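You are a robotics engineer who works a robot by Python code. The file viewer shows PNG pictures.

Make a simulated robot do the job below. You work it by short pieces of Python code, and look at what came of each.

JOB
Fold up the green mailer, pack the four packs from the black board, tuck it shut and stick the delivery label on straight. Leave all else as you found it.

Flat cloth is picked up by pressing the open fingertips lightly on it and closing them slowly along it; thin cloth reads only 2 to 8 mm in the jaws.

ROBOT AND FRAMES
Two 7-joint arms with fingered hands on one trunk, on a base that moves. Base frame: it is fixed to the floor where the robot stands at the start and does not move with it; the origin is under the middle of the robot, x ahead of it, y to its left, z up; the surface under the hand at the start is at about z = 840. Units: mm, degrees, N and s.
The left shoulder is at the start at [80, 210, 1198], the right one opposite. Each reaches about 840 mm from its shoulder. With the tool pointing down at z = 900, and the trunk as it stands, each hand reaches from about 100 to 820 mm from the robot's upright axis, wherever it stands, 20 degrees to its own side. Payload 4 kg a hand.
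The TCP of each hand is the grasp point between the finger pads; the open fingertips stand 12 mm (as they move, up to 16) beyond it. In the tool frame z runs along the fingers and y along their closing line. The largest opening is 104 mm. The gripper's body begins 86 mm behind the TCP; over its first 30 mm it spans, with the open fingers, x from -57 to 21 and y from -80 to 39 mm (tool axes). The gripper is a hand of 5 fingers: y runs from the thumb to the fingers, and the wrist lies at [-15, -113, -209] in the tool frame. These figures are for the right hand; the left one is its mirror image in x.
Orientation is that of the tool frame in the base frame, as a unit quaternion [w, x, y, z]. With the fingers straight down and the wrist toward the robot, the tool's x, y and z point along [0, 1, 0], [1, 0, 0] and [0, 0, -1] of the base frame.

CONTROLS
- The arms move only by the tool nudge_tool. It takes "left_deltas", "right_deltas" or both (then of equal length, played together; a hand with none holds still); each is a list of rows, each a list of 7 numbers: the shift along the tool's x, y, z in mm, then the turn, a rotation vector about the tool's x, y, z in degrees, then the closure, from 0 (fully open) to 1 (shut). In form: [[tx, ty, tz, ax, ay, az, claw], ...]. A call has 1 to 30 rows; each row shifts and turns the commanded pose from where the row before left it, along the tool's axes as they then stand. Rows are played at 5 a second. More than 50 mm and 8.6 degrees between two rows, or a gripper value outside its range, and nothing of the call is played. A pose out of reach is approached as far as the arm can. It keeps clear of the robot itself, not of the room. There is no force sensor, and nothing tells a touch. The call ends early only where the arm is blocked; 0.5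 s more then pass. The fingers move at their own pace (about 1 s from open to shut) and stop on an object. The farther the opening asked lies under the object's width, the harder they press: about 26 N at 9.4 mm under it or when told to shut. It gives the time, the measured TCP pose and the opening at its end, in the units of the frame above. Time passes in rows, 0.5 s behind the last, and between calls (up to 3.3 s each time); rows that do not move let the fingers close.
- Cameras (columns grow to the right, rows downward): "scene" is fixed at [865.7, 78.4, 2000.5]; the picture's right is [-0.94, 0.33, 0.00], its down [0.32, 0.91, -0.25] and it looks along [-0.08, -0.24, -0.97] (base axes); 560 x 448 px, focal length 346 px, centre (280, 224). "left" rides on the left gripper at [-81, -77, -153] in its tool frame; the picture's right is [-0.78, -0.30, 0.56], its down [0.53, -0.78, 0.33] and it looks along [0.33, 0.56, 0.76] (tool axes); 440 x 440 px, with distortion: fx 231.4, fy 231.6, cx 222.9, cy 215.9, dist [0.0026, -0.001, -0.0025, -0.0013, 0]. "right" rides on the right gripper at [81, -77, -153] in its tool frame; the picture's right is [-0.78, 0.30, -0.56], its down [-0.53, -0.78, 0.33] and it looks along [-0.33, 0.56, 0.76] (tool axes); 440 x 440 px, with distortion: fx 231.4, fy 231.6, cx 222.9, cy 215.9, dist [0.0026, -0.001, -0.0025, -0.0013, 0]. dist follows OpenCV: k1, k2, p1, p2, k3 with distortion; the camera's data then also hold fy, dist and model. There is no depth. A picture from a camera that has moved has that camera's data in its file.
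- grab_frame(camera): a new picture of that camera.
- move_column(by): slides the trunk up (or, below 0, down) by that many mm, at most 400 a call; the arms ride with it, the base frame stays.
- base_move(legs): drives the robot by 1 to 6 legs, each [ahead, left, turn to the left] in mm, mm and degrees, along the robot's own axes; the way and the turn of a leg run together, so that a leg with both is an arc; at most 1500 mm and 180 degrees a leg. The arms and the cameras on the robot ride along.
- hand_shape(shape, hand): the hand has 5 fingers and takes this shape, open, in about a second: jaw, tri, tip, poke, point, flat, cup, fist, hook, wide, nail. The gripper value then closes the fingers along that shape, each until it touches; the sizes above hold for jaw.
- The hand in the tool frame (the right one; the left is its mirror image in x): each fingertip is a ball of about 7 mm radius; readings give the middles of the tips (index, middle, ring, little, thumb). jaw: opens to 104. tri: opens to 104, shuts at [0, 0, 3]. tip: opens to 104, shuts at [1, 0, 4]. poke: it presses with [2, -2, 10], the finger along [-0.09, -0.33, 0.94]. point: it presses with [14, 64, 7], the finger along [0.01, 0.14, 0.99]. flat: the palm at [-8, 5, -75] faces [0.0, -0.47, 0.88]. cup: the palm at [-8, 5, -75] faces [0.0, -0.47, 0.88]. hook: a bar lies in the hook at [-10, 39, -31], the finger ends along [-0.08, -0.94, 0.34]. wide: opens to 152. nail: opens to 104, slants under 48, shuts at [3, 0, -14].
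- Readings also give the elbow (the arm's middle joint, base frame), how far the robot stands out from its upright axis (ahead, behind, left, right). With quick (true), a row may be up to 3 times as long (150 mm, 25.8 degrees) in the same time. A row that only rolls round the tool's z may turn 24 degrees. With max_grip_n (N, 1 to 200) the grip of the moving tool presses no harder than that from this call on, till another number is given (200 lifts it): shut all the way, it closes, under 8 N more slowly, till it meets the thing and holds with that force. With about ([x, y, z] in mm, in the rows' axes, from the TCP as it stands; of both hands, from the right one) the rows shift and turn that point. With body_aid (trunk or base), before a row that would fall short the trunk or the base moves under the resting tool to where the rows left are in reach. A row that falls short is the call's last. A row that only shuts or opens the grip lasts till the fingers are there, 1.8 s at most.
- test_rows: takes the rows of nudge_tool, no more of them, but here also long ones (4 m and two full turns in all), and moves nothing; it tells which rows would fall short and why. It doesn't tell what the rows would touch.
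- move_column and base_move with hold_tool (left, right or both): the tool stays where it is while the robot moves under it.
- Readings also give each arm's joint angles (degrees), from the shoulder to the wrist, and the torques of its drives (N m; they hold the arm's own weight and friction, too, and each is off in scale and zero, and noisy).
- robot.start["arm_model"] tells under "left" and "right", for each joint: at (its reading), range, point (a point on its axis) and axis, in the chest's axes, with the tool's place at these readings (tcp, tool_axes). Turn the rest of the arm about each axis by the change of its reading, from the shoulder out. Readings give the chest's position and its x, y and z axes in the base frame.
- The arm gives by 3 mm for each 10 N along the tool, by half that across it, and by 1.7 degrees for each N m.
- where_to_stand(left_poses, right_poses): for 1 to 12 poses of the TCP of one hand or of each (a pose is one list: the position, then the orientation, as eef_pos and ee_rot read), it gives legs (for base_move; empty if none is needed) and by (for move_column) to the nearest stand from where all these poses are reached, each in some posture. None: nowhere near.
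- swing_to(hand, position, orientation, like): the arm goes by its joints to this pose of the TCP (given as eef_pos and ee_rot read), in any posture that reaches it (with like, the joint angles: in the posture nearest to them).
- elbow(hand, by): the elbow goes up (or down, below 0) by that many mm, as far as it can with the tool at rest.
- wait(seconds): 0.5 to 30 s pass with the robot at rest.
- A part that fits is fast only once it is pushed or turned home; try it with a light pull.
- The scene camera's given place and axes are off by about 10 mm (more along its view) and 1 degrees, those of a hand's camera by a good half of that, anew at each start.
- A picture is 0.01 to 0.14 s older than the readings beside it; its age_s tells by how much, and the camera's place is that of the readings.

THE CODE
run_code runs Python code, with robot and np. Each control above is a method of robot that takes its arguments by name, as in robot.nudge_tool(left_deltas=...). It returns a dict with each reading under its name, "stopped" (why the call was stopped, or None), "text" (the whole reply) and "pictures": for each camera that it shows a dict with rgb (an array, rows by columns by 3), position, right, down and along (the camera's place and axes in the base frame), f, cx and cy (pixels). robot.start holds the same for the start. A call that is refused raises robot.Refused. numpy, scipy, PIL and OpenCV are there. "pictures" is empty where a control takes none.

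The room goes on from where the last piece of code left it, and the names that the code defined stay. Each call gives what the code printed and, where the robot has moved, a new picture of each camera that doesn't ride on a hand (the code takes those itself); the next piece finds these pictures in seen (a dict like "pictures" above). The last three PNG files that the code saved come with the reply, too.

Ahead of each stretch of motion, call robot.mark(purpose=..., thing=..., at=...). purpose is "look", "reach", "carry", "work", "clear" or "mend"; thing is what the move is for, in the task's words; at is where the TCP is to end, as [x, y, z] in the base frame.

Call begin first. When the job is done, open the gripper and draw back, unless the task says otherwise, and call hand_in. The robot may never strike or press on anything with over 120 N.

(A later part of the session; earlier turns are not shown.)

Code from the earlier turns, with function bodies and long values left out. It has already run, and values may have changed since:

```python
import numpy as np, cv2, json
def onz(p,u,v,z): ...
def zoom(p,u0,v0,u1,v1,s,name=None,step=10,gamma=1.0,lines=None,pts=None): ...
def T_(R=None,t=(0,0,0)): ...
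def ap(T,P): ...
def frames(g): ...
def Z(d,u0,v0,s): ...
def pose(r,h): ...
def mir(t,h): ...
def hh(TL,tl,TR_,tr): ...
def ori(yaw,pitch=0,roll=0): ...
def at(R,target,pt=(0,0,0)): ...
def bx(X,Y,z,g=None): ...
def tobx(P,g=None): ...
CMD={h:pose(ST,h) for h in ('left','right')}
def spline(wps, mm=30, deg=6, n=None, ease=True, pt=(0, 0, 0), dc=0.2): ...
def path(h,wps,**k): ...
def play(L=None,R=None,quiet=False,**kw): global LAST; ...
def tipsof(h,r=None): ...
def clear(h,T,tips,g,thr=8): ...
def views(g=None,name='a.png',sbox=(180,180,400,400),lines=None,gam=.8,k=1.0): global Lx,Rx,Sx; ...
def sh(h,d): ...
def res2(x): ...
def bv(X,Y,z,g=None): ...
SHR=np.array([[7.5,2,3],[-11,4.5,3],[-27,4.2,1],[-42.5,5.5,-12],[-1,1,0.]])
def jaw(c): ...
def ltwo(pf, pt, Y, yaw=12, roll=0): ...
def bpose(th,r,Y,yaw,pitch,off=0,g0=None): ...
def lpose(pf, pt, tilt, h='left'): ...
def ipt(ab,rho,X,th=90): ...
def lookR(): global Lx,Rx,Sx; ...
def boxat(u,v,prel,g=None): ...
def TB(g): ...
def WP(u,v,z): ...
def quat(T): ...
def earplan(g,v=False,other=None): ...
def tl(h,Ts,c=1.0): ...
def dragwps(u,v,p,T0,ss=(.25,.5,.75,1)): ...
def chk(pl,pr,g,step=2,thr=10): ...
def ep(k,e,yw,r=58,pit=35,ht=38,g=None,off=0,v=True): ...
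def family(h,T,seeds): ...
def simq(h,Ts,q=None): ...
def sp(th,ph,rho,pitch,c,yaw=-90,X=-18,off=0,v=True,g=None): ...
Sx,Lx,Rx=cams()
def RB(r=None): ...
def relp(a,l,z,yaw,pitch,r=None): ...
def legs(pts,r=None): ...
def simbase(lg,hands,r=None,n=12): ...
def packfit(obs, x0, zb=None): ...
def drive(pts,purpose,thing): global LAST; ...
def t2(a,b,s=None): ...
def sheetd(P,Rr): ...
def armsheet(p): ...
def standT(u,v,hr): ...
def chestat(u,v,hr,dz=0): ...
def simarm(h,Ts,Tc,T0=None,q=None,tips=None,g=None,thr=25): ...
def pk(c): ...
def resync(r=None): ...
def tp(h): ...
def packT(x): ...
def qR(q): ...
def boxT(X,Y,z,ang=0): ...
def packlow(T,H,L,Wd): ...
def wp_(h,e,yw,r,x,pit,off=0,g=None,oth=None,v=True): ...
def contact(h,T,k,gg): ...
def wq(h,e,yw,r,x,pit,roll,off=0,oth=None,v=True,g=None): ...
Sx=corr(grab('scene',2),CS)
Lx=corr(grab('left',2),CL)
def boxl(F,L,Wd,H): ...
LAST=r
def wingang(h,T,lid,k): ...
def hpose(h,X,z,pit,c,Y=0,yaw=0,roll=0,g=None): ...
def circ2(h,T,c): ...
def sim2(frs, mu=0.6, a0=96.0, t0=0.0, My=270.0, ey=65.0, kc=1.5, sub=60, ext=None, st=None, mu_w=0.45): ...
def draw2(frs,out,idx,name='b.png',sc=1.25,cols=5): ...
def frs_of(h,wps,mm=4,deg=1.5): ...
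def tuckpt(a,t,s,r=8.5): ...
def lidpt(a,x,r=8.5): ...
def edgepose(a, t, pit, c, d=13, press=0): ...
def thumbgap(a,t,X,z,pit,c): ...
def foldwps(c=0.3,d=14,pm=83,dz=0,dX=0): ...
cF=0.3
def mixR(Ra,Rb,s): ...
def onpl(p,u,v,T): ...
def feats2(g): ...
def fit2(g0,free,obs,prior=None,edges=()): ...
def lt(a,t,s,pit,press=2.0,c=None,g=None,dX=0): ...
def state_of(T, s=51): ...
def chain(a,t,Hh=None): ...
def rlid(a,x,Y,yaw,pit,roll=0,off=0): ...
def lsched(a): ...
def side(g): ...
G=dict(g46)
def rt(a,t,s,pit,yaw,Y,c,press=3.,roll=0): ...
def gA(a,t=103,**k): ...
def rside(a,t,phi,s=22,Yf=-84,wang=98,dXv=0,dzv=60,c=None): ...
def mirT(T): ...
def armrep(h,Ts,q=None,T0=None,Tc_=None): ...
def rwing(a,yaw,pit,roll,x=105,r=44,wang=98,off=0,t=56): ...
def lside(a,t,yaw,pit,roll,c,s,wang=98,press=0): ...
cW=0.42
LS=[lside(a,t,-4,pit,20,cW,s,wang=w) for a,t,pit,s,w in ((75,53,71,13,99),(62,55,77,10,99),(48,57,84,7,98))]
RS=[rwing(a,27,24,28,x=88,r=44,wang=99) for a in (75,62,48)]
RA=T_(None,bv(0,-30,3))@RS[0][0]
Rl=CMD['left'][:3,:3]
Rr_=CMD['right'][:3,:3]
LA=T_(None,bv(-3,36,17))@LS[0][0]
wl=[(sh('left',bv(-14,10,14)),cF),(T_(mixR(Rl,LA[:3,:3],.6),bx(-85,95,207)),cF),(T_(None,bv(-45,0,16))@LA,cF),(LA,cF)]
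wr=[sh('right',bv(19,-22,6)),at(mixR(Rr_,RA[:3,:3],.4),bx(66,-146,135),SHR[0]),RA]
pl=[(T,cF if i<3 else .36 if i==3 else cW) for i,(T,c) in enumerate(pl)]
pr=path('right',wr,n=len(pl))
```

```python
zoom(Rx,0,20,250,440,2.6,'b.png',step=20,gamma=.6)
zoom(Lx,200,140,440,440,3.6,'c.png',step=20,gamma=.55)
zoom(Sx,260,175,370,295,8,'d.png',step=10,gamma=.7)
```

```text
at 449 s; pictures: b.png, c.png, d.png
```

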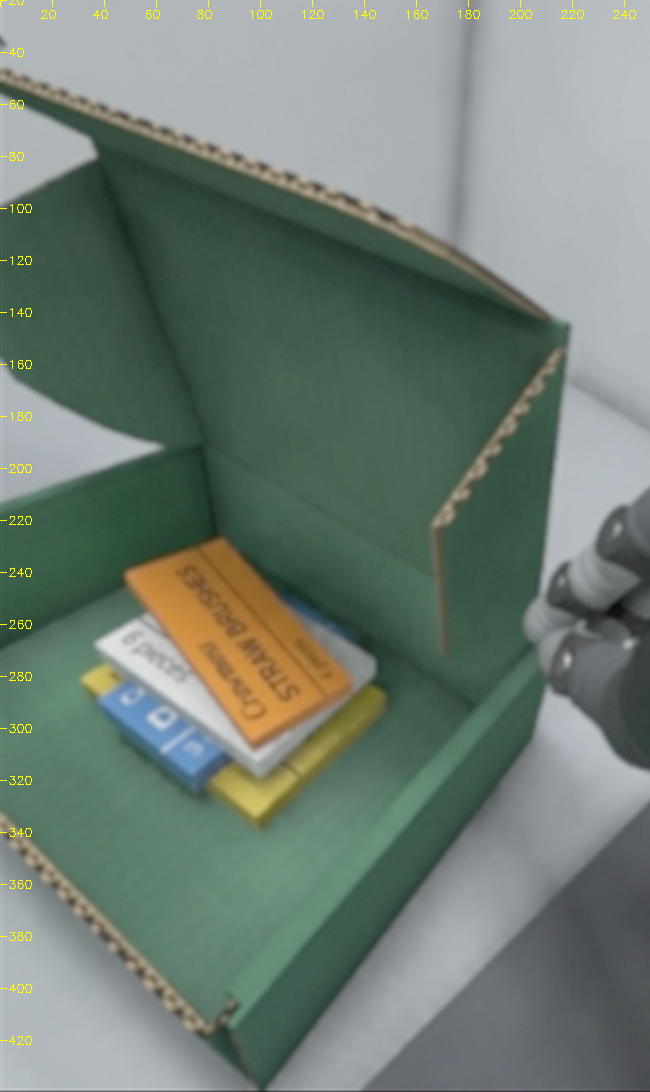

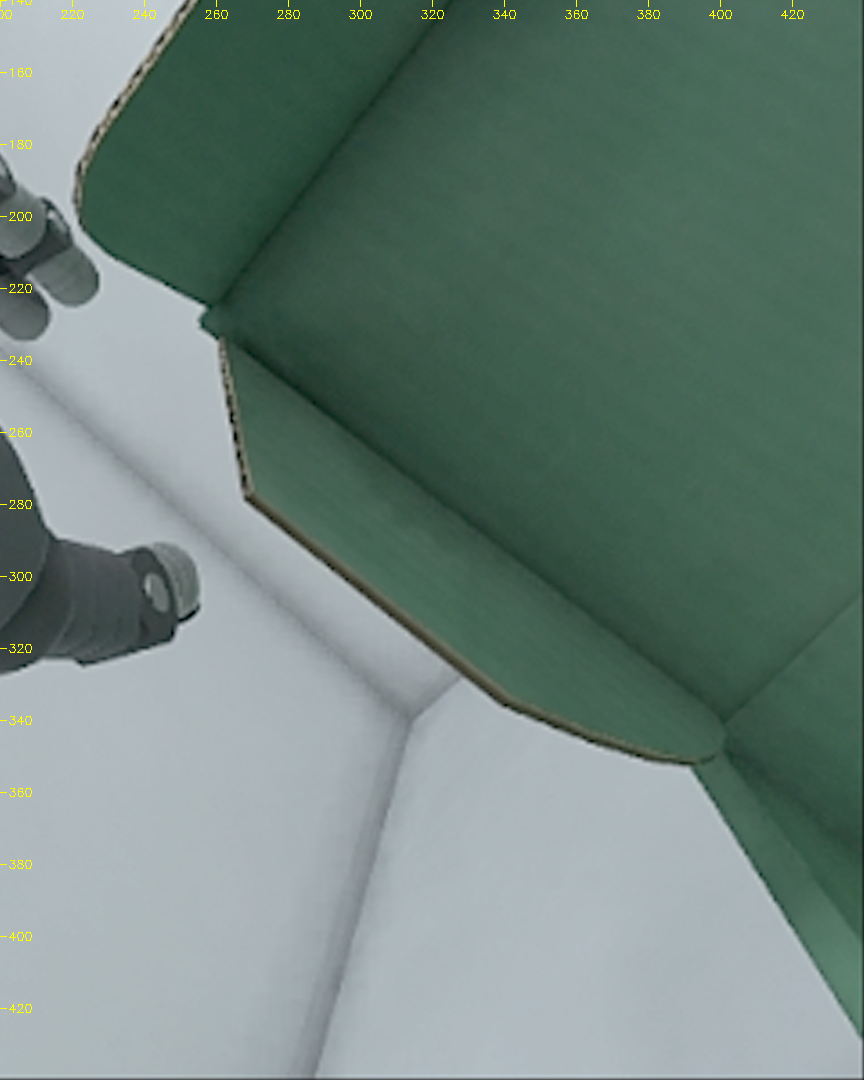

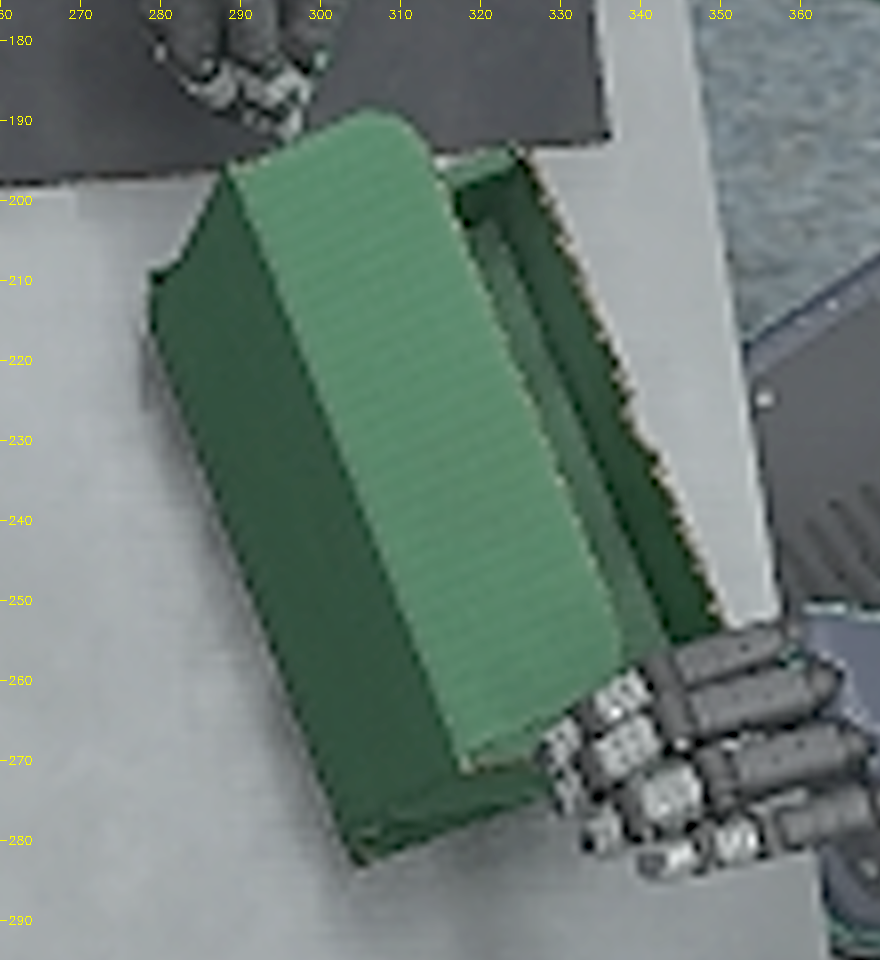

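```python
g=fit2(gA(80,53,WL=77,WR=84),['X','Y','psi','B','lid','tuck','WL','WR','al'],
 [(Sx,Z(dict(ftR=(523,152),lfL=(466,768),lfR=(228,167)),260,175,8)),
  (Rx,Z(dict(w1R=(437,527),w0R=(445,652),lfR=(567,325),lfL=(92,140),cFR=(265,1088),cBR=(530,738),ftR=(208,1035),iBL=(216,540)),0,20,2.6)),
  (Lx,Z(dict(w1L=(247,495),w0L=(503,704),lfL=(201,322)),200,140,3.6))],
 edges=[(Lx,'tuck','Lt',(200+188/3.6,140)),(Lx,'tuck','Lt',(310,57)),(Rx,'tuck','Lt',(0,20+75/2.6)),(Rx,'tuck','Lt',(300/2.6,20+185/2.6)),(Lx,'lid',None,(200+850/3.6,140+606/3.6))],prior=dict(B=2,al=2))
side(g);g49=g
print('shift',tobx([g['X'],g['Y'],840]).round(1))
print(clear('right',pose(LAST,'right'),tipsof('right'),g,30),clear('left',pose(LAST,'left'),tipsof('left'),g,30))
F=frames(g)
print('roll L inner edge',[onz(Lx,200+u/3.6,140+v/3.6,915.4) for u,v in ()], [tobx(onz(Lx,200+u/3.6,140+v/3.6,915.4),g)[:2].round(1) for u,v in ((728,760),(860,985),(695,770),(860,1035))])
print('roll R',[tobx(onz(Rx,u/2.6,20+v/2.6,915.4),g)[:2].round(1) for u,v in ((230,995),(478,708),(237,1015),(540,675))])
views(g,sbox=(230,160,400,320))
```

```text
X=674.9(0.7) Y=-86.1(0.6) psi=1.1(0.3) B=89.9(1.1) lid=9.3(1.5) tuck=55.6(0.7) WL=80.3(2.0) WR=85.3(1.9) al=110.7(2.0) rms 1.15 {'lfL': [-4.6, 1.4]}
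{'H': [80.2, 75.8], 'E': [55.4, 227.9], 'tip': [-3.4, 255.5], 'Ftop': [-83.2, 72.6]} alpha 80.8
[[31.8, 119.0, -12.4], [33.6, 135.3, -19.0], [39.7, 149.9, -24.5], [52.0, 163.6, -27.2]]
shift [ 1.1 -0.8  0. ]
{'WR': ('f0c', 16.8)} {'lid': ('f0c', 28.1), 'tuck': ('f0b', 8.2), 'WL': ('tc', 18.8)}
roll L inner edge [] [array([ 66.1, 113.1]), array([  2.1, 117.7]), array([ 72.2, 120.5]), array([ -4. , 121.9])]
roll R [array([ -76.1, -117.6]), array([  32.8, -116.1]), array([ -77.9, -122.6]), array([  62.3, -127.3])]
at 449 s; pictures: a.png, s.png
```

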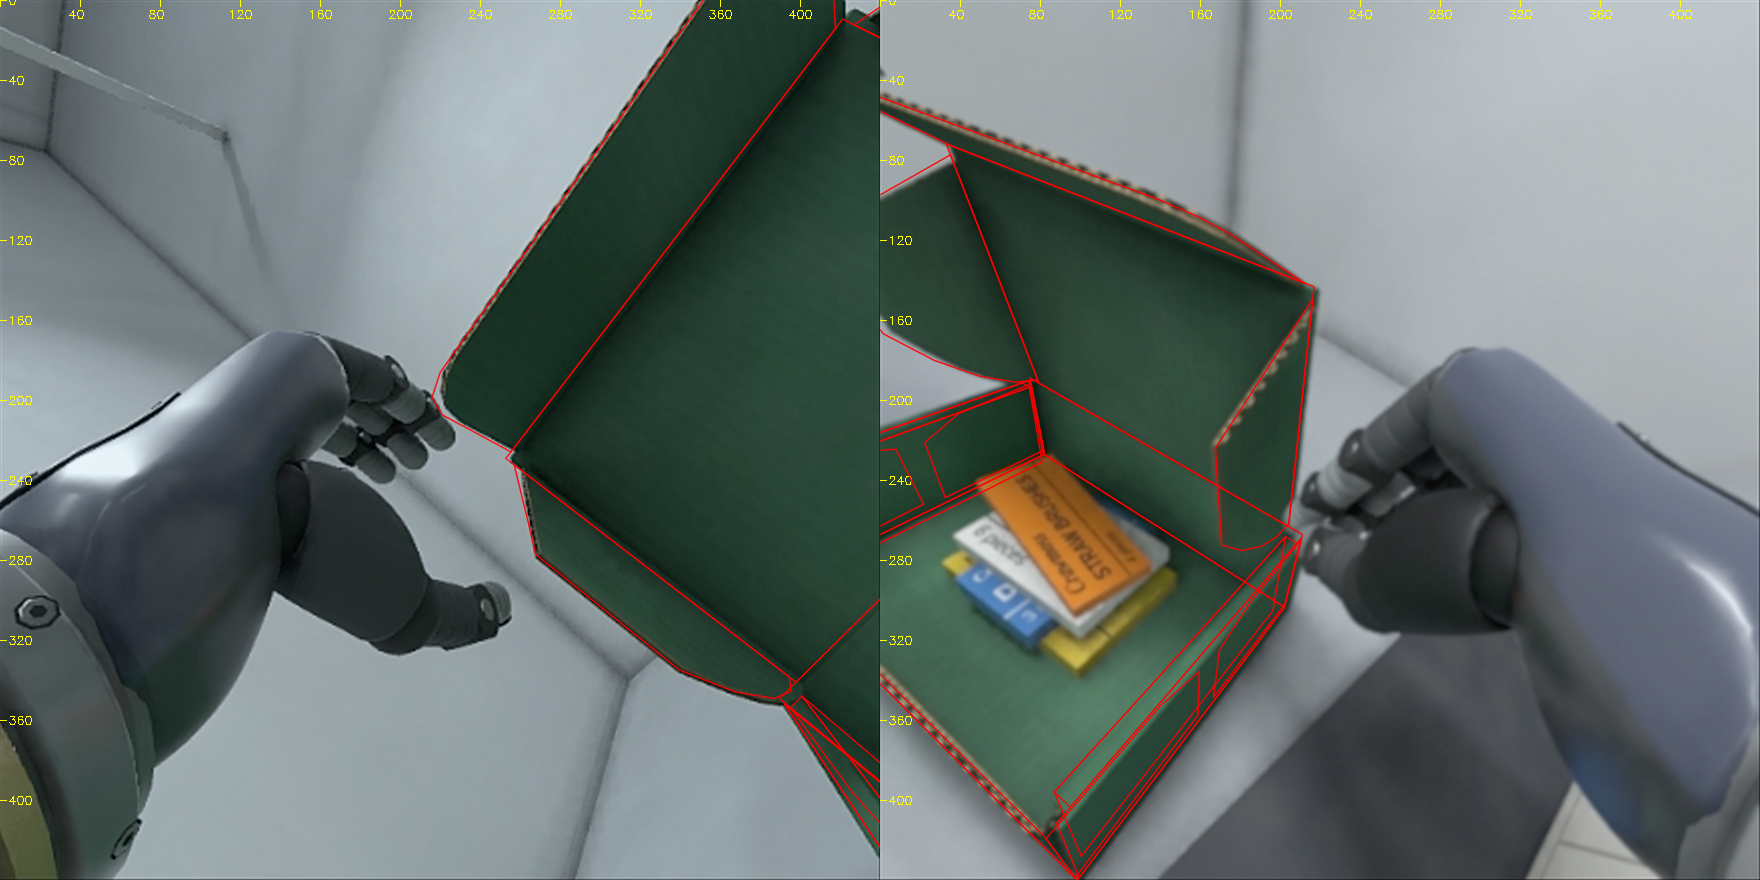

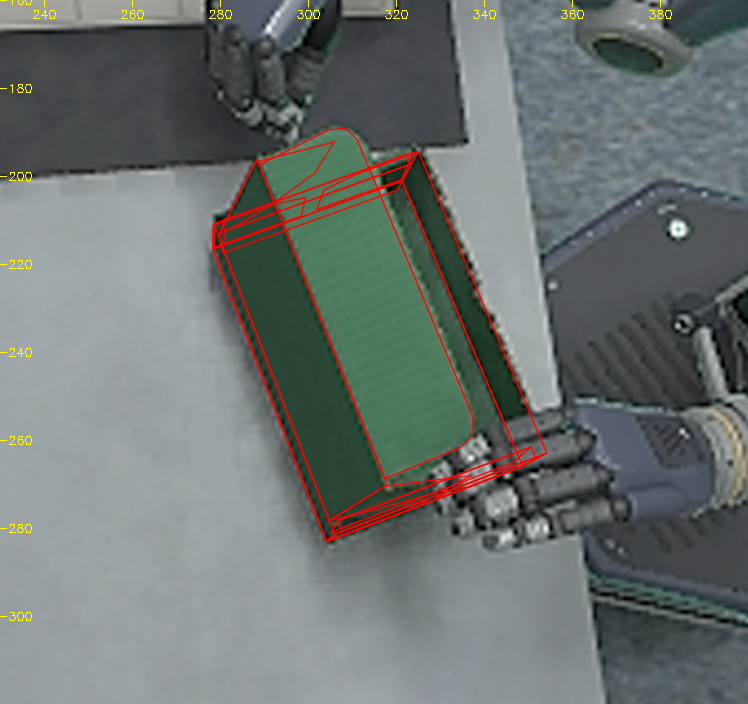

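```python
G=dict(g49);G.update(al=110.9);GB=dict(G);HG=np.array([80.3,75.8])
LS=[lside(a,t,-4,pit,20,cW,s,wang=w,press=p_) for a,t,pit,s,w,p_ in ((81,55.6,62,14,101,-3),(72,57,69,12,101,1),(61,58,77,10,101,1.5),(48,60,84,8,100,1.5))]
for x in LS: print(x[1:])
RS=[rwing(a,27,24,28,x=88,r=44,wang=98) for a in (81,72,61,48)]
pl=path('left',[T_(None,bv(-6,16,5))@LS[0][0],LS[0][0]],n=6)
pr=path('right',[RS[0][0]],n=6)
pl2=spline([(x[0],cW) for x in LS],n=14);pr2=spline([(x[0],1.0) for x in RS],n=14)
chk(pl,pr,gA(81,55.6,WL=101,WR=98),step=1,thr=8)
print(armrep('left',[x[0] for x in LS]));print(armrep('right',[x[0] for x in RS]))
for (T,c),(T2,_) in zip(pl2,pr2): print(tobx(ap(T,mir(jaw(cW),'left')[0])).round(),tobx(ap(T,mir(jaw(cW),'left')[4])).round(),tobx(ap(T2,SHR[0])).round())
```

```text
((118, 47), 80, {'tuck': ('f0a', 0.3), 'WL': ('tc', -1.5)})
((115, 49), 79, {'tuck': ('f0c', -2.6), 'WL': ('tc', -1.5)})
((115, 49), 78, {'tuck': ('f0c', -3.1), 'WL': ('tc', -1.5)})
((118, 53), 79, {'lid': ('f0c', 3.4), 'tuck': ('f0c', -3.1), 'WL': ('tc', -1.5)})
0 {'tuck': ('f0c', 5.7)} {} ('cam', 'cam', 250)
1 {'tuck': ('f0c', 3.4)} {} ('cam', 'cam', 235)
2 {'tuck': ('f0c', 3.4)} {} ('cam', 'cam', 219)
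3 {'tuck': ('f0c', 3.3)} {'WR': ('f0c', 7.4)} ('cam', 'cam', 204)
4 {'tuck': ('f0a', 2.1), 'WL': ('tc', 2.9)} {'WR': ('f0c', 1.4)} ('cam', 'cam', 193)
5 {'tuck': ('f0a', 0.3), 'WL': ('tc', -1.5)} {'WR': ('f0c', -1.3)} ('cam', 'cam', 187)
({'lim': 21, 'e': 0, 'sheet': 390, 'axis': 211, 'handle': 166, 'q6': 30}, [-44, -7, -9, 97, -143, -38, 112], [-412.0, -233.0, 902.0])
({'lim': 18, 'e': 0, 'sheet': 41, 'axis': 267, 'handle': 527, 'q6': 95}, [65, 11, -11, 110, 67, -97, -27], [-143.0, -654.0, 899.0])
[ 46.  80. 243.] [ 13. 110. 183.] [  20. -115.  154.]
[ 40.  80. 241.] [  9. 110. 180.] [  17. -115.  152.]
[ 34.  79. 238.] [  5. 110. 176.] [  14. -115.  149.]
[ 27.  79. 235.] [  0. 110. 173.] [  11. -115.  146.]
[ 21.  79. 232.] [ -4. 110. 169.] [   8. -115.  143.]
[ 15.  79. 229.] [ -7. 110. 165.] [   5. -115.  139.]
[ 10.  78. 226.] [-11. 110. 161.] [   2. -115.  136.]
[  4.  78. 223.] [-14. 110. 158.] [  -1. -115.  132.]
[ -2.  78. 219.] [-18. 110. 154.] [  -3. -115.  129.]
[ -9.  78. 215.] [-23. 110. 149.] [  -6. -115.  125.]
[-15.  78. 210.] [-27. 110. 143.] [  -8. -115.  121.]
[-22.  79. 204.] [-32. 110. 137.] [ -10. -115.  117.]
[-29.  79. 198.] [-36. 110. 131.] [ -11. -115.  113.]
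[-32.  79. 195.] [-39. 110. 128.] [ -12. -115.  111.]
at 449 s; pictures: none, as the robot has not moved
```

```python
robot.mark(purpose='work',thing='lid wings of the green mailer (hold them in and lower the lid)',at=LS[-1][0][:3,3].tolist())
play(pl,pr)
views(gA(81,55.6,WL=100,WR=98),sbox=(230,160,400,320))
```

```text
left tcp [701.4, 14.6, 1058.3] err [-0.3  2.6  1. ] [ 0.1 -0.   0.1] gap 59.2 q [-44, 13, -9, 106, -64, -39, 34] elbW [-317. -261.  901.]
right tcp [700.1, -209.5, 994.9] err [ 0.2 -1.   1. ] [ 0.1 -0.  -0.2] gap 0.1 q [61, 22, -12, 108, 68, -95, -18] elbW [ -98. -679.  913.]
at 451 s; pictures: scene, a.png, s.png
```

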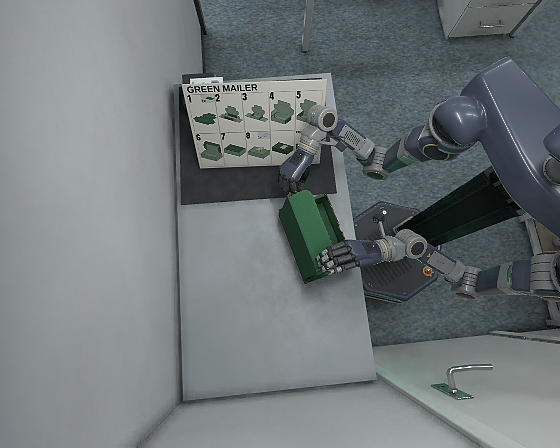

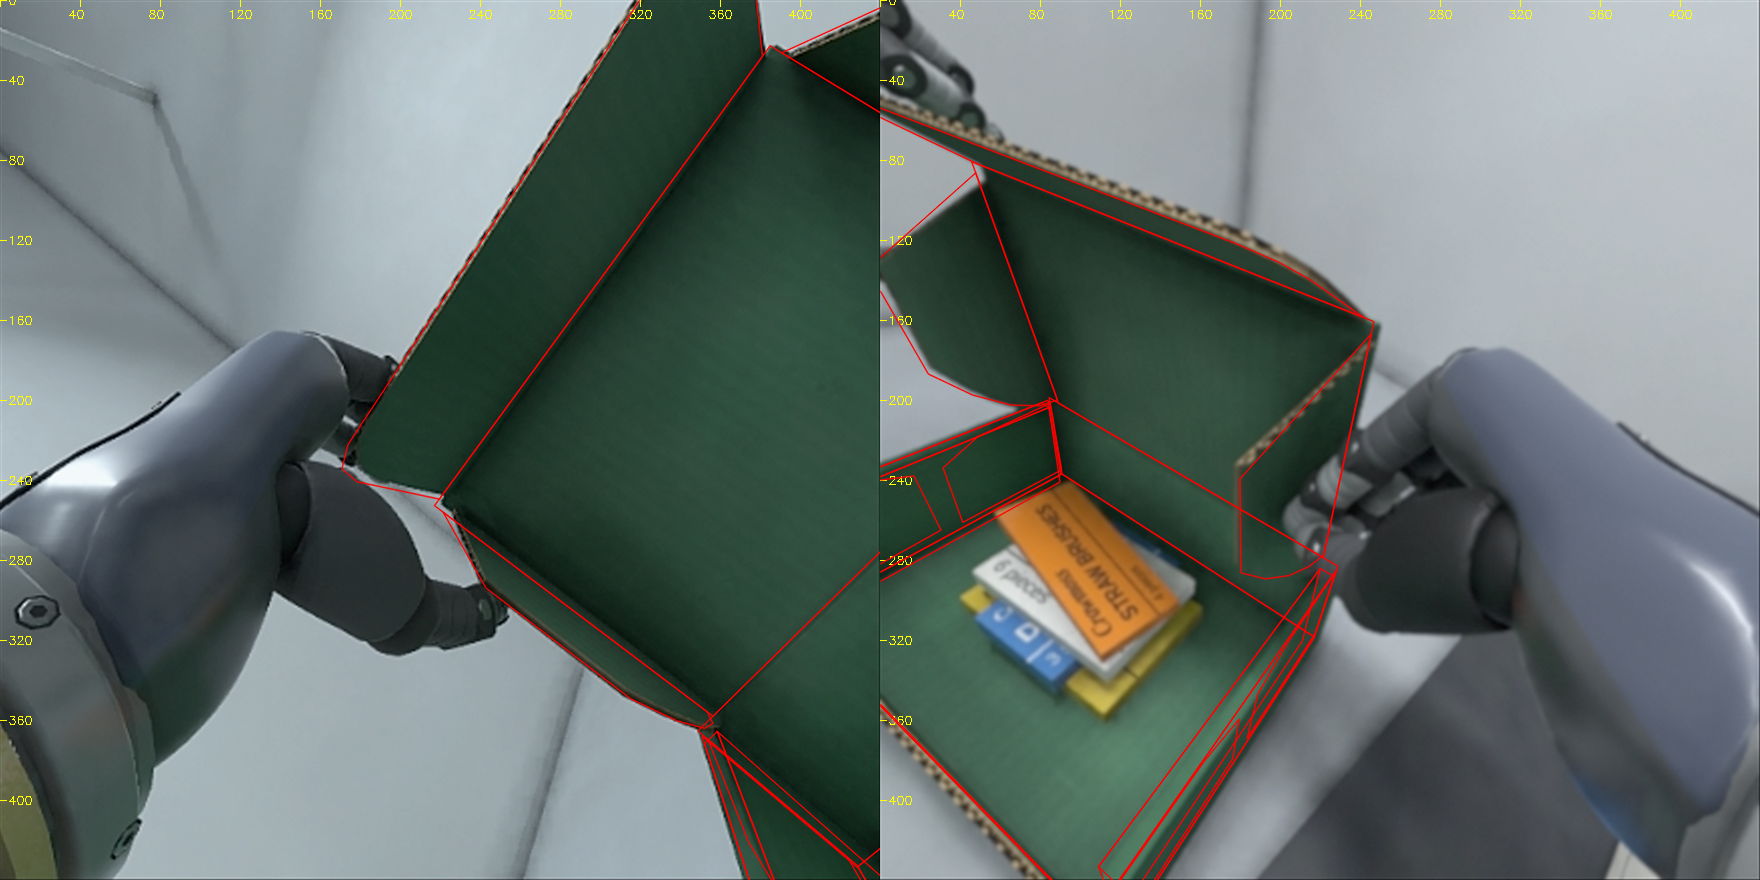

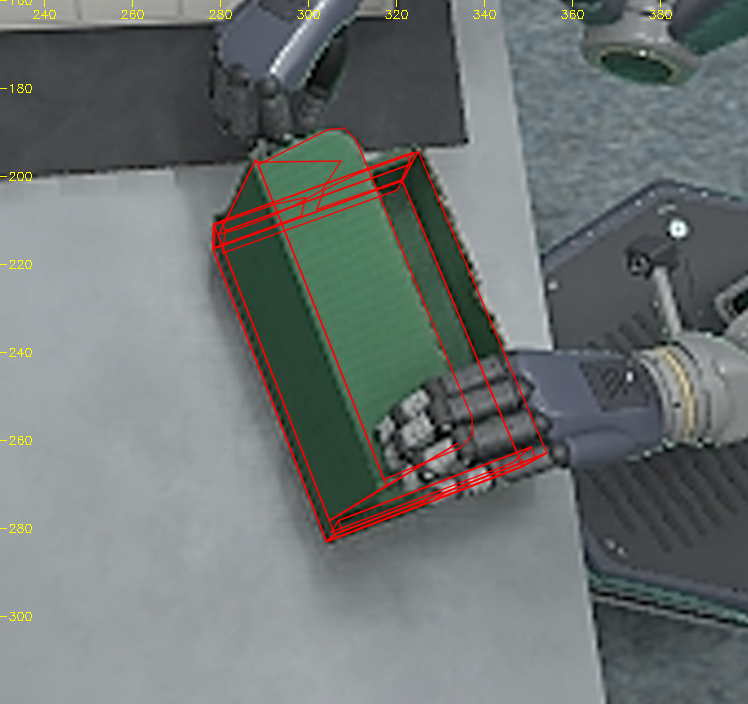

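```python
play(pl2,pr2)
print(LAST['left_joint torques'])
print(tobx(ap(pose(LAST,'left'),np.array(LAST['left_fingertips']))).round(1))
views(gA(48,60,WL=98,WR=98),sbox=(230,160,400,320))
```

```text
left tcp [634.3, 10.2, 1005.0] err [-0.1 -0.3  1.9] [-0.1 -0.3 -0.3] gap 53.4 q [-46, -6, -8, 96, -143, -38, 113] elbW [-412. -229.  904.]
right tcp [666.4, -208.7, 951.8] err [0.6 0.5 2.5] [ 0. -0.  0.] gap 0.1 q [64, 12, -11, 109, 67, -97, -28] elbW [-140. -654.  899.]
[-0.7, 3.28, 0.27, 3.97, -0.08, 0.01, -0.02]
[[-32.8  79.4 197.5]
 [-31.4  96.1 199.4]
 [-35.2 112.5 200.1]
 [-45.8 126.7 208.4]
 [-38.3 108.4 133.9]]
at 455 s; pictures: scene, a.png, s.png
```

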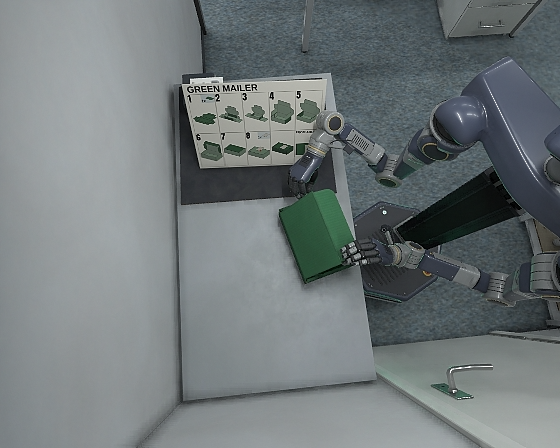

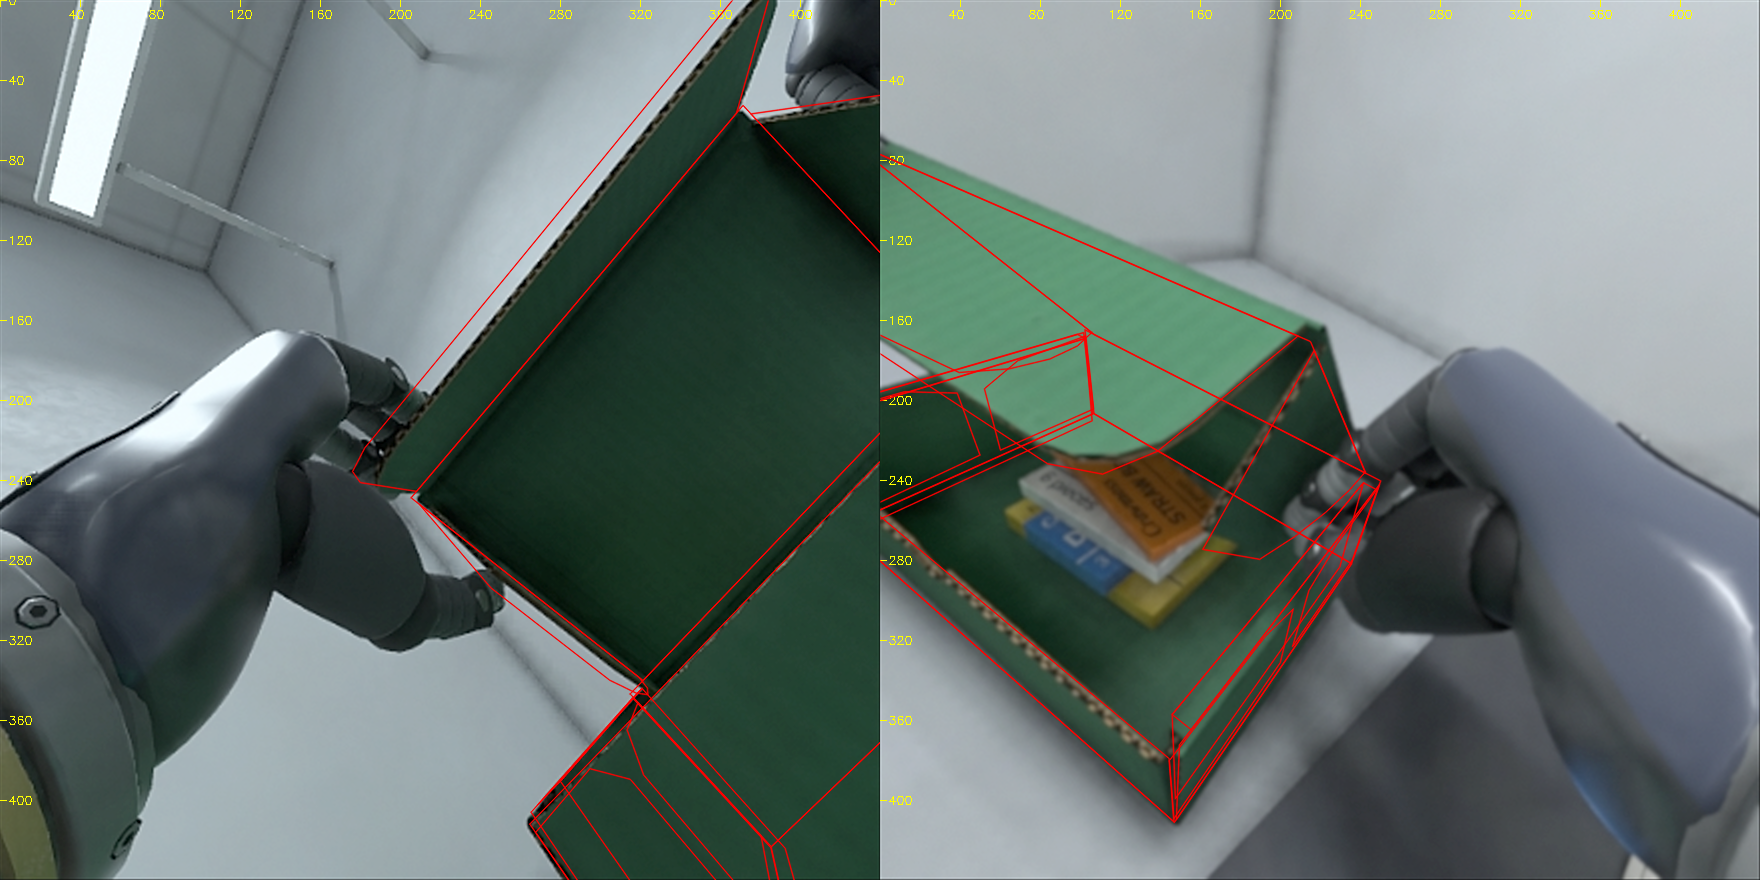

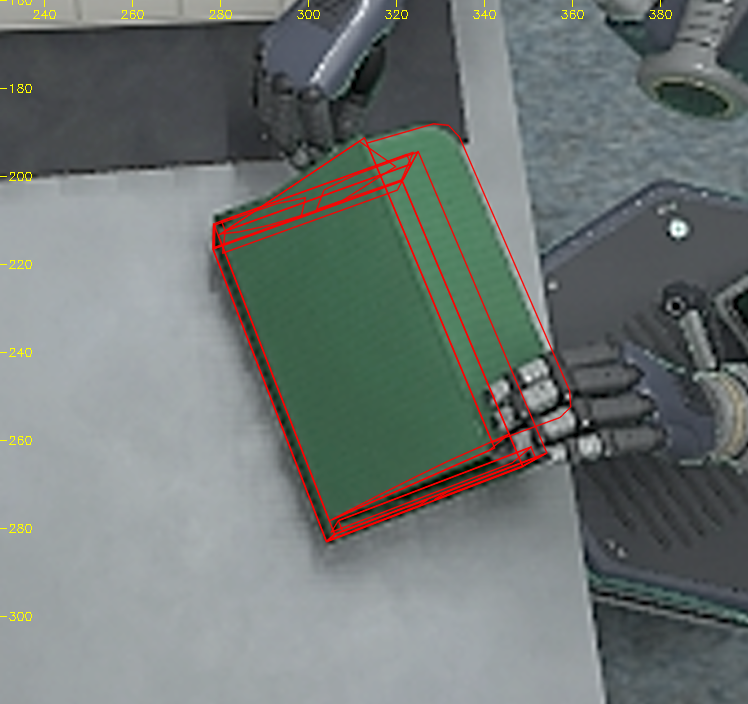

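```python
g=fit2(gA(49,62,WL=100,WR=98),['X','Y','psi','B','lid','tuck'],
 [(Sx,Z(dict(lfR=(357,142),lrL=(333,520)),230,160,4.4)),
  (Rx,dict(lfR=(222,163.5),cFR=(148,412.5),ftR=(142,380))),
  (Lx,dict(lfR=(370,55),lfL=(208.5,248),ftL=(265,411)))],
 edges=[(Lx,'tuck','Lt',(300,101)),(Lx,'tuck','Lt',(240,172)),(Rx,'tuck','Lt',(30,190)),(Rx,'tuck',None,(100,112))],prior=dict(B=2,X=1.5,Y=1.5,psi=.6))
side(g)
RY,RP=44,4;oR=ori(G['psi']+RY,RP,0);Rr_=CMD['right'][:3,:3]
YR=-38
T1,nm,c_=rlid(49,50,YR,RY,RP,off=-7);T2,_,_=rlid(44,49,YR,RY,RP,off=3.5);print(nm,c_)
wr=[at(mixR(Rr_,oR,.15),bx(8,-134,120),SHR[0]),at(mixR(Rr_,oR,.6),bx(62,-128,132),SHR[0]),at(mixR(Rr_,oR,.95),bx(66,-75,134),SHR[0]),T1,T2]
pr=path('right',wr,mm=16,deg=5,pt=SHR[0])
g=gA(49.5,62,WL=100,WR=90)
for T,c in pr: print(tobx(ap(T,SHR[0])).round(),clear('right',T,SHR,g,14),hh(CMD['left'],jaw(cW),T,SHR))
print(armrep('right',wr))
```

```text
X=674.3(0.7) Y=-86.2(0.4) psi=1.2(0.3) B=89.7(0.8) lid=40.3(1.0) tuck=70.0(0.9) rms 1.08 {'lfR': [0.3, -1.7], 'lfL': [-4.6, 0.6]}
{'H': [80.4, 75.8], 'E': [-18.7, 193.8], 'tip': [-79.8, 171.6], 'Ftop': [-83.2, 72.6]} alpha 50.0
[[11.3, 79.5, -8.0], [9.4, 96.1, -9.4], [12.7, 112.5, -11.3], [19.7, 126.8, -22.7]]
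f0c [ 50. -38. -10.]
[  -8. -121.  113.] {'WR': ('f0c', 0.2)} ('f0c', 'f0b', 202)
[   1. -131.  117.] {'WR': ('f0c', 10.2)} ('f0c', 'f0b', 211)
[  13. -134.  121.] {'WR': ('f0c', 13.1)} ('f0c', 'f0b', 214)
[  31. -133.  125.] {'WR': ('f0c', 12.5)} ('f0c', 'f0b', 216)
[  49. -132.  129.] {'WR': ('f0c', 13.7)} ('f0c', 'f0b', 218)
[  60. -129.  132.] {} ('f0c', 'f0a', 219)
[  63. -123.  133.] {} ('f0c', 'f0a', 212)
[  64. -109.  133.] {} ('f0c', 'f0a', 197)
[ 66. -90. 134.] {} ('f0a', 'cam', 176)
[ 66. -73. 134.] {} ('f0a', 'cam', 158)
[ 65. -54. 132.] {} ('f0a', 'cam', 140)
[ 62. -39. 127.] {'lid': ('f0c', 9.1)} ('f0a', 'cam', 124)
[ 56. -38. 120.] {'lid': ('f0c', 0.1)} ('f0a', 'cam', 118)
[ 50. -38. 115.] {'lid': ('f0c', -7.0)} ('f0a', 'cam', 115)
({'lim': 15, 'e': 0, 'sheet': 42, 'axis': 289, 'handle': 530, 'q6': 98}, [44, 33, -29, 106, 45, -98, -26], [-30.0, -681.0, 937.0])
at 455 s; pictures: none, as the robot has not moved
```

```python
robot.mark(purpose='work',thing='lid of the green mailer (hold it down)',at=T2[:3,3].tolist())
play(None,pr)
print(LAST['right_joint torques'])
print(tobx(ap(pose(LAST,'right'),np.array(LAST['right_fingertips']))).round(1))
views(gA(44,60,WL=98,WR=90),sbox=(230,160,400,320))
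```

```text
right tcp [730.4, -129.7, 961.1] err [1.5 0.3 3.7] [ 0.3 -0.3 -0.3] gap 0.1 q [47, 35, -32, 106, 47, -97, -25] elbW [ -29. -687.  939.]
[-0.43, 6.78, 0.55, 2.33, 0.41, -0.48, 0.0]
[[ 52.4 -35.9 116.9]
 [ 64.6 -50.9 116.1]
 [ 74.7 -62.7 119.9]
 [ 86.4 -74.1 133.2]
 [ 54.5 -46.2 120.2]]
at 458 s; pictures: scene, a.png, s.png
```

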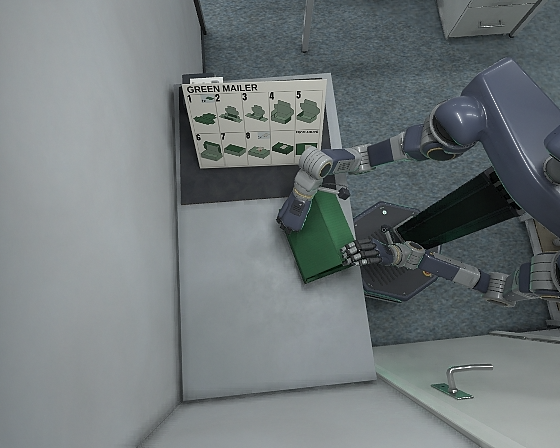

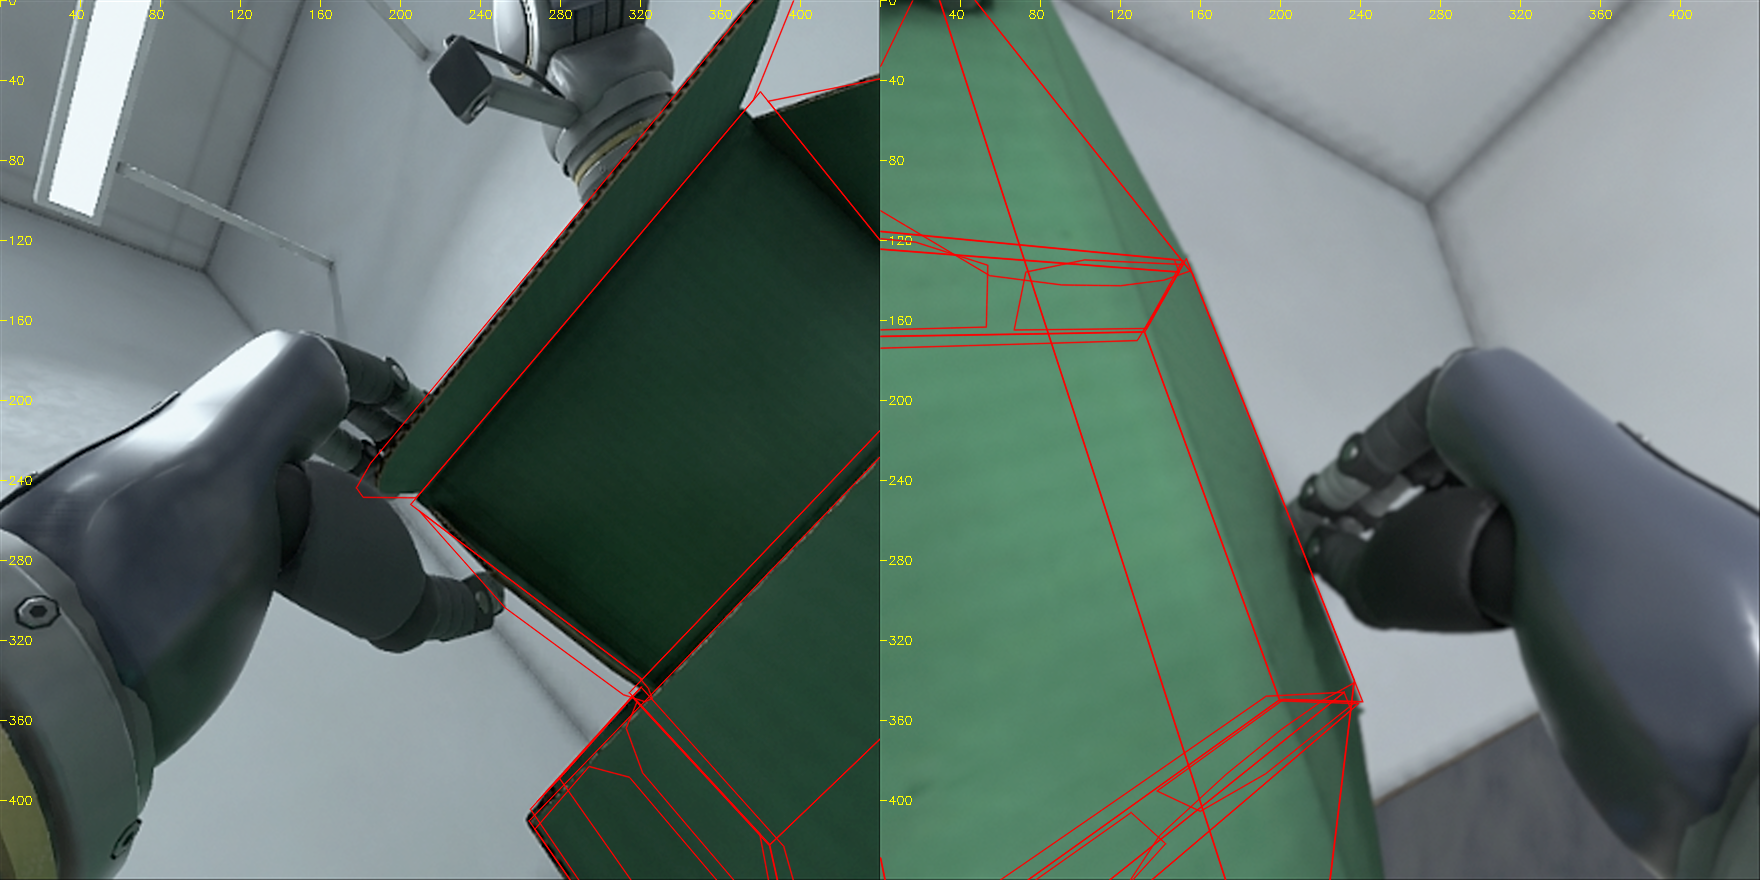

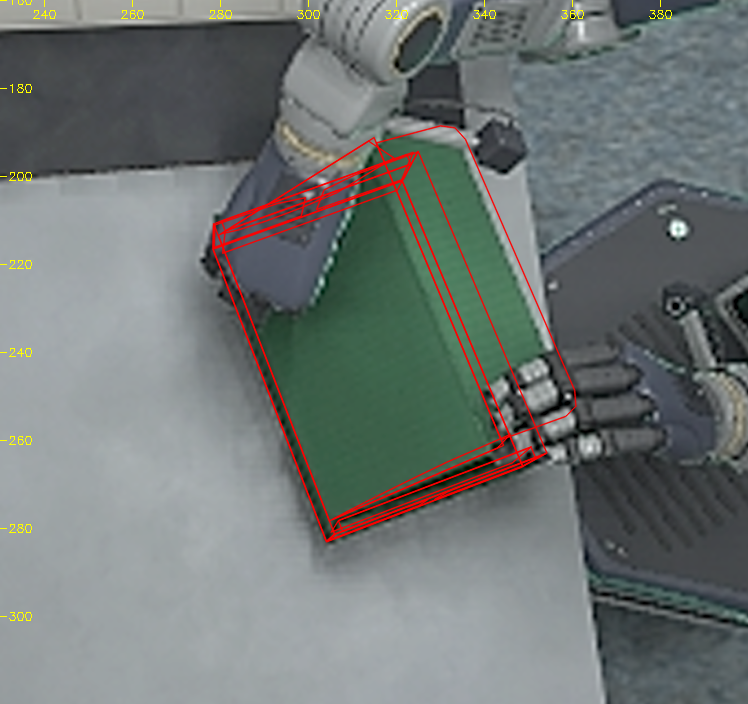

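```python
YL,YAWL=22,-6;ptw=mir(jaw(cW)[1],'left')
def lt(a,t,s,pit,press=3.0,Y=None,roll=0,dX=0,yaw=None):
    X,z=tuckpt(a,t,s,8.5-press);return hpose('left',X+dX,z,pit,cW,Y=YL if Y is None else Y,yaw=YAWL if yaw is None else yaw,roll=roll)
print(tobx(ap(CMD['left'],ptw)).round(1))
wl=[hpose('left',-42,204,76,cW,Y=100,yaw=-4,roll=20),hpose('left',-60,205,66,cW,Y=85,yaw=-5,roll=14),hpose('left',-66,204,60,cW,Y=45,yaw=-6,roll=4),lt(51,57,47,59,press=-2,Y=24)]
pl=path('left',wl,mm=16,deg=4,pt=ptw)
g=gA(51,58,WL=90,WR=89)
for T,c in pl: print(tobx(ap(T,ptw)).round(),clear('left',T,jaw(cW),g,10),hh(T,jaw(cW),CMD['right'],SHR))
print(armrep('left',wl))
SCH=[(50,70,47,58),(48,85,46.5,56),(44,97,46,53),(37,102,45,50),(29,103,44,47)]
for a,t,s,p_ in SCH+[(20,103,43,45),(14,102,42,44)]:
    T=lt(a,t,s,p_);TR_,nm,c_=rlid(a,48,YR,RY,RP,off=np.interp(a,[44,50],[6,9]));g=gA(a,t)
    print(a,t,tobx(ap(T,ptw)).round(),clear('left',T,jaw(cW),g,10),hh(T,jaw(cW),TR_,SHR),tobx(ap(TR_,SHR[0])).round(1),'tip',chain(a,t)[1].round())
print(tobx(ap(CMD['right'],SHR[0])).round(1))
print(armrep('left',wl+[lt(*s) for s in SCH+[(14,102,42,44)]]))
```

```text
[-30.9  94.7 201.2]
[-33.  97. 202.] {'tuck': ('f0c', -7.0), 'WL': ('tc', -7.0)} ('f0a', 'cam', 116)
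[-38.  99. 203.] {'tuck': ('f0c', -5.5), 'WL': ('tc', -3.2)} ('f0a', 'cam', 116)
[-43. 100. 204.] {'tuck': ('f0c', -3.8), 'WL': ('tc', 7.1)} ('f0a', 'cam', 114)
[-50.  97. 205.] {'tuck': ('f0c', -1.9)} ('f0a', 'cam', 110)
[-57.  91. 205.] {'tuck': ('f0c', -0.2)} ('f0a', 'cam', 104)
[-61.  83. 205.] {'tuck': ('f0c', 1.0)} ('f0a', 'cam', 97)
[-63.  71. 205.] {'tuck': ('f0c', 2.1)} ('f0a', 'cam', 87)
[-65.  57. 204.] {'tuck': ('f0c', 3.0)} ('f0a', 'cam', 75)
[-66.  42. 204.] {'tuck': ('f0c', 3.4)} ('f0a', 'cam', 63)
[-65.  30. 202.] {'tuck': ('f0c', 2.3)} ('f0a', 'cam', 54)
[-64.  24. 201.] {'tuck': ('f1c', 1.2)} ('f0a', 'cam', 50)
({'lim': 32, 'e': 0, 'sheet': 357, 'axis': 217, 'handle': 166, 'q6': 36}, [-55, 8, -26, 103, -83, -64, 70], [-336.0, -256.0, 898.0])
50 70 [-65.  22. 183.] {'tuck': ('f1c', -4.7)} ('f0a', 'cam', 59) [ 50.2 -38.  113.2] tip [-80. 172.]
48 85 [-63.  22. 167.] {'tuck': ('f1c', -4.7)} ('f0a', 'cam', 68) [ 49.7 -38.  112.8] tip [-75. 151.]
44 97 [-63.  22. 149.] {'tuck': ('f1c', -4.7)} ('f0a', 'cam', 79) [ 48.5 -38.  112. ] tip [-70. 131.]
37 102 [-67.  22. 130.] {'tuck': ('f1c', -4.7)} ('f0a', 'cam', 90) [ 44.4 -38.  107.9] tip [-70. 110.]
29 103 [-72.  22. 110.] {'tuck': ('f1c', -4.7)} ('f0a', 'cam', 102) [ 40.3 -38.  102.6] tip [-72.  88.]
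20 103 [-75.  22.  86.] {'F': ('f0c', 8.2), 'tuck': ('f1c', -4.7)} ('f0c', 'f0c', 108) [ 36.6 -38.   96. ] tip [-72.  64.]
14 102 [-76.  22.  71.] {'F': ('f0c', -2.5), 'tuck': ('f1c', -4.7)} ('f0c', 'f0c', 108) [ 34.7 -38.   91.3] tip [-71.  48.]
[ 49.6 -38.  114.5]
({'lim': 32, 'e': 0, 'sheet': 339, 'axis': 217, 'handle': 166, 'q6': 36}, [-55, 4, -27, 95, -75, -66, 77], [-356.0, -245.0, 897.0])
at 458 s; pictures: none, as the robot has not moved
```

```python
robot.mark(purpose='reach',thing='tuck flap of the green mailer',at=wl[-1][:3,3].tolist())
play(pl)
print(LAST['left_joint torques'],LAST['right_joint torques'])
print(tobx(ap(pose(LAST,'left'),np.array(LAST['left_fingertips']))).round(1));print(tobx(ap(pose(LAST,'right'),np.array(LAST['right_fingertips'])))[0].round(1))
views(gA(51,58,WL=90,WR=89),sbox=(230,160,400,320))
```

```text
left tcp [587.9, -72.2, 1011.1] err [ 1.4  0.2 -0.1] [ 0.1 -0.1  0. ] gap 61.1 q [-50, 9, -32, 103, -82, -65, 70] elbW [-334. -252.  897.]
[-0.58, 5.76, 0.88, 4.39, -0.63, 0.34, 0.0] [-0.13, 8.38, 1.42, 3.92, 0.36, 0.78, -0.14]
[[ -64.2    7.   201.4]
 [ -62.8   25.4  201. ]
 [ -64.8   40.4  203.4]
 [ -71.8   56.4  211.5]
 [-104.    17.   137.2]]
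[ 52.9 -37.2 114.9]
at 461 s; pictures: scene, a.png, s.png
```

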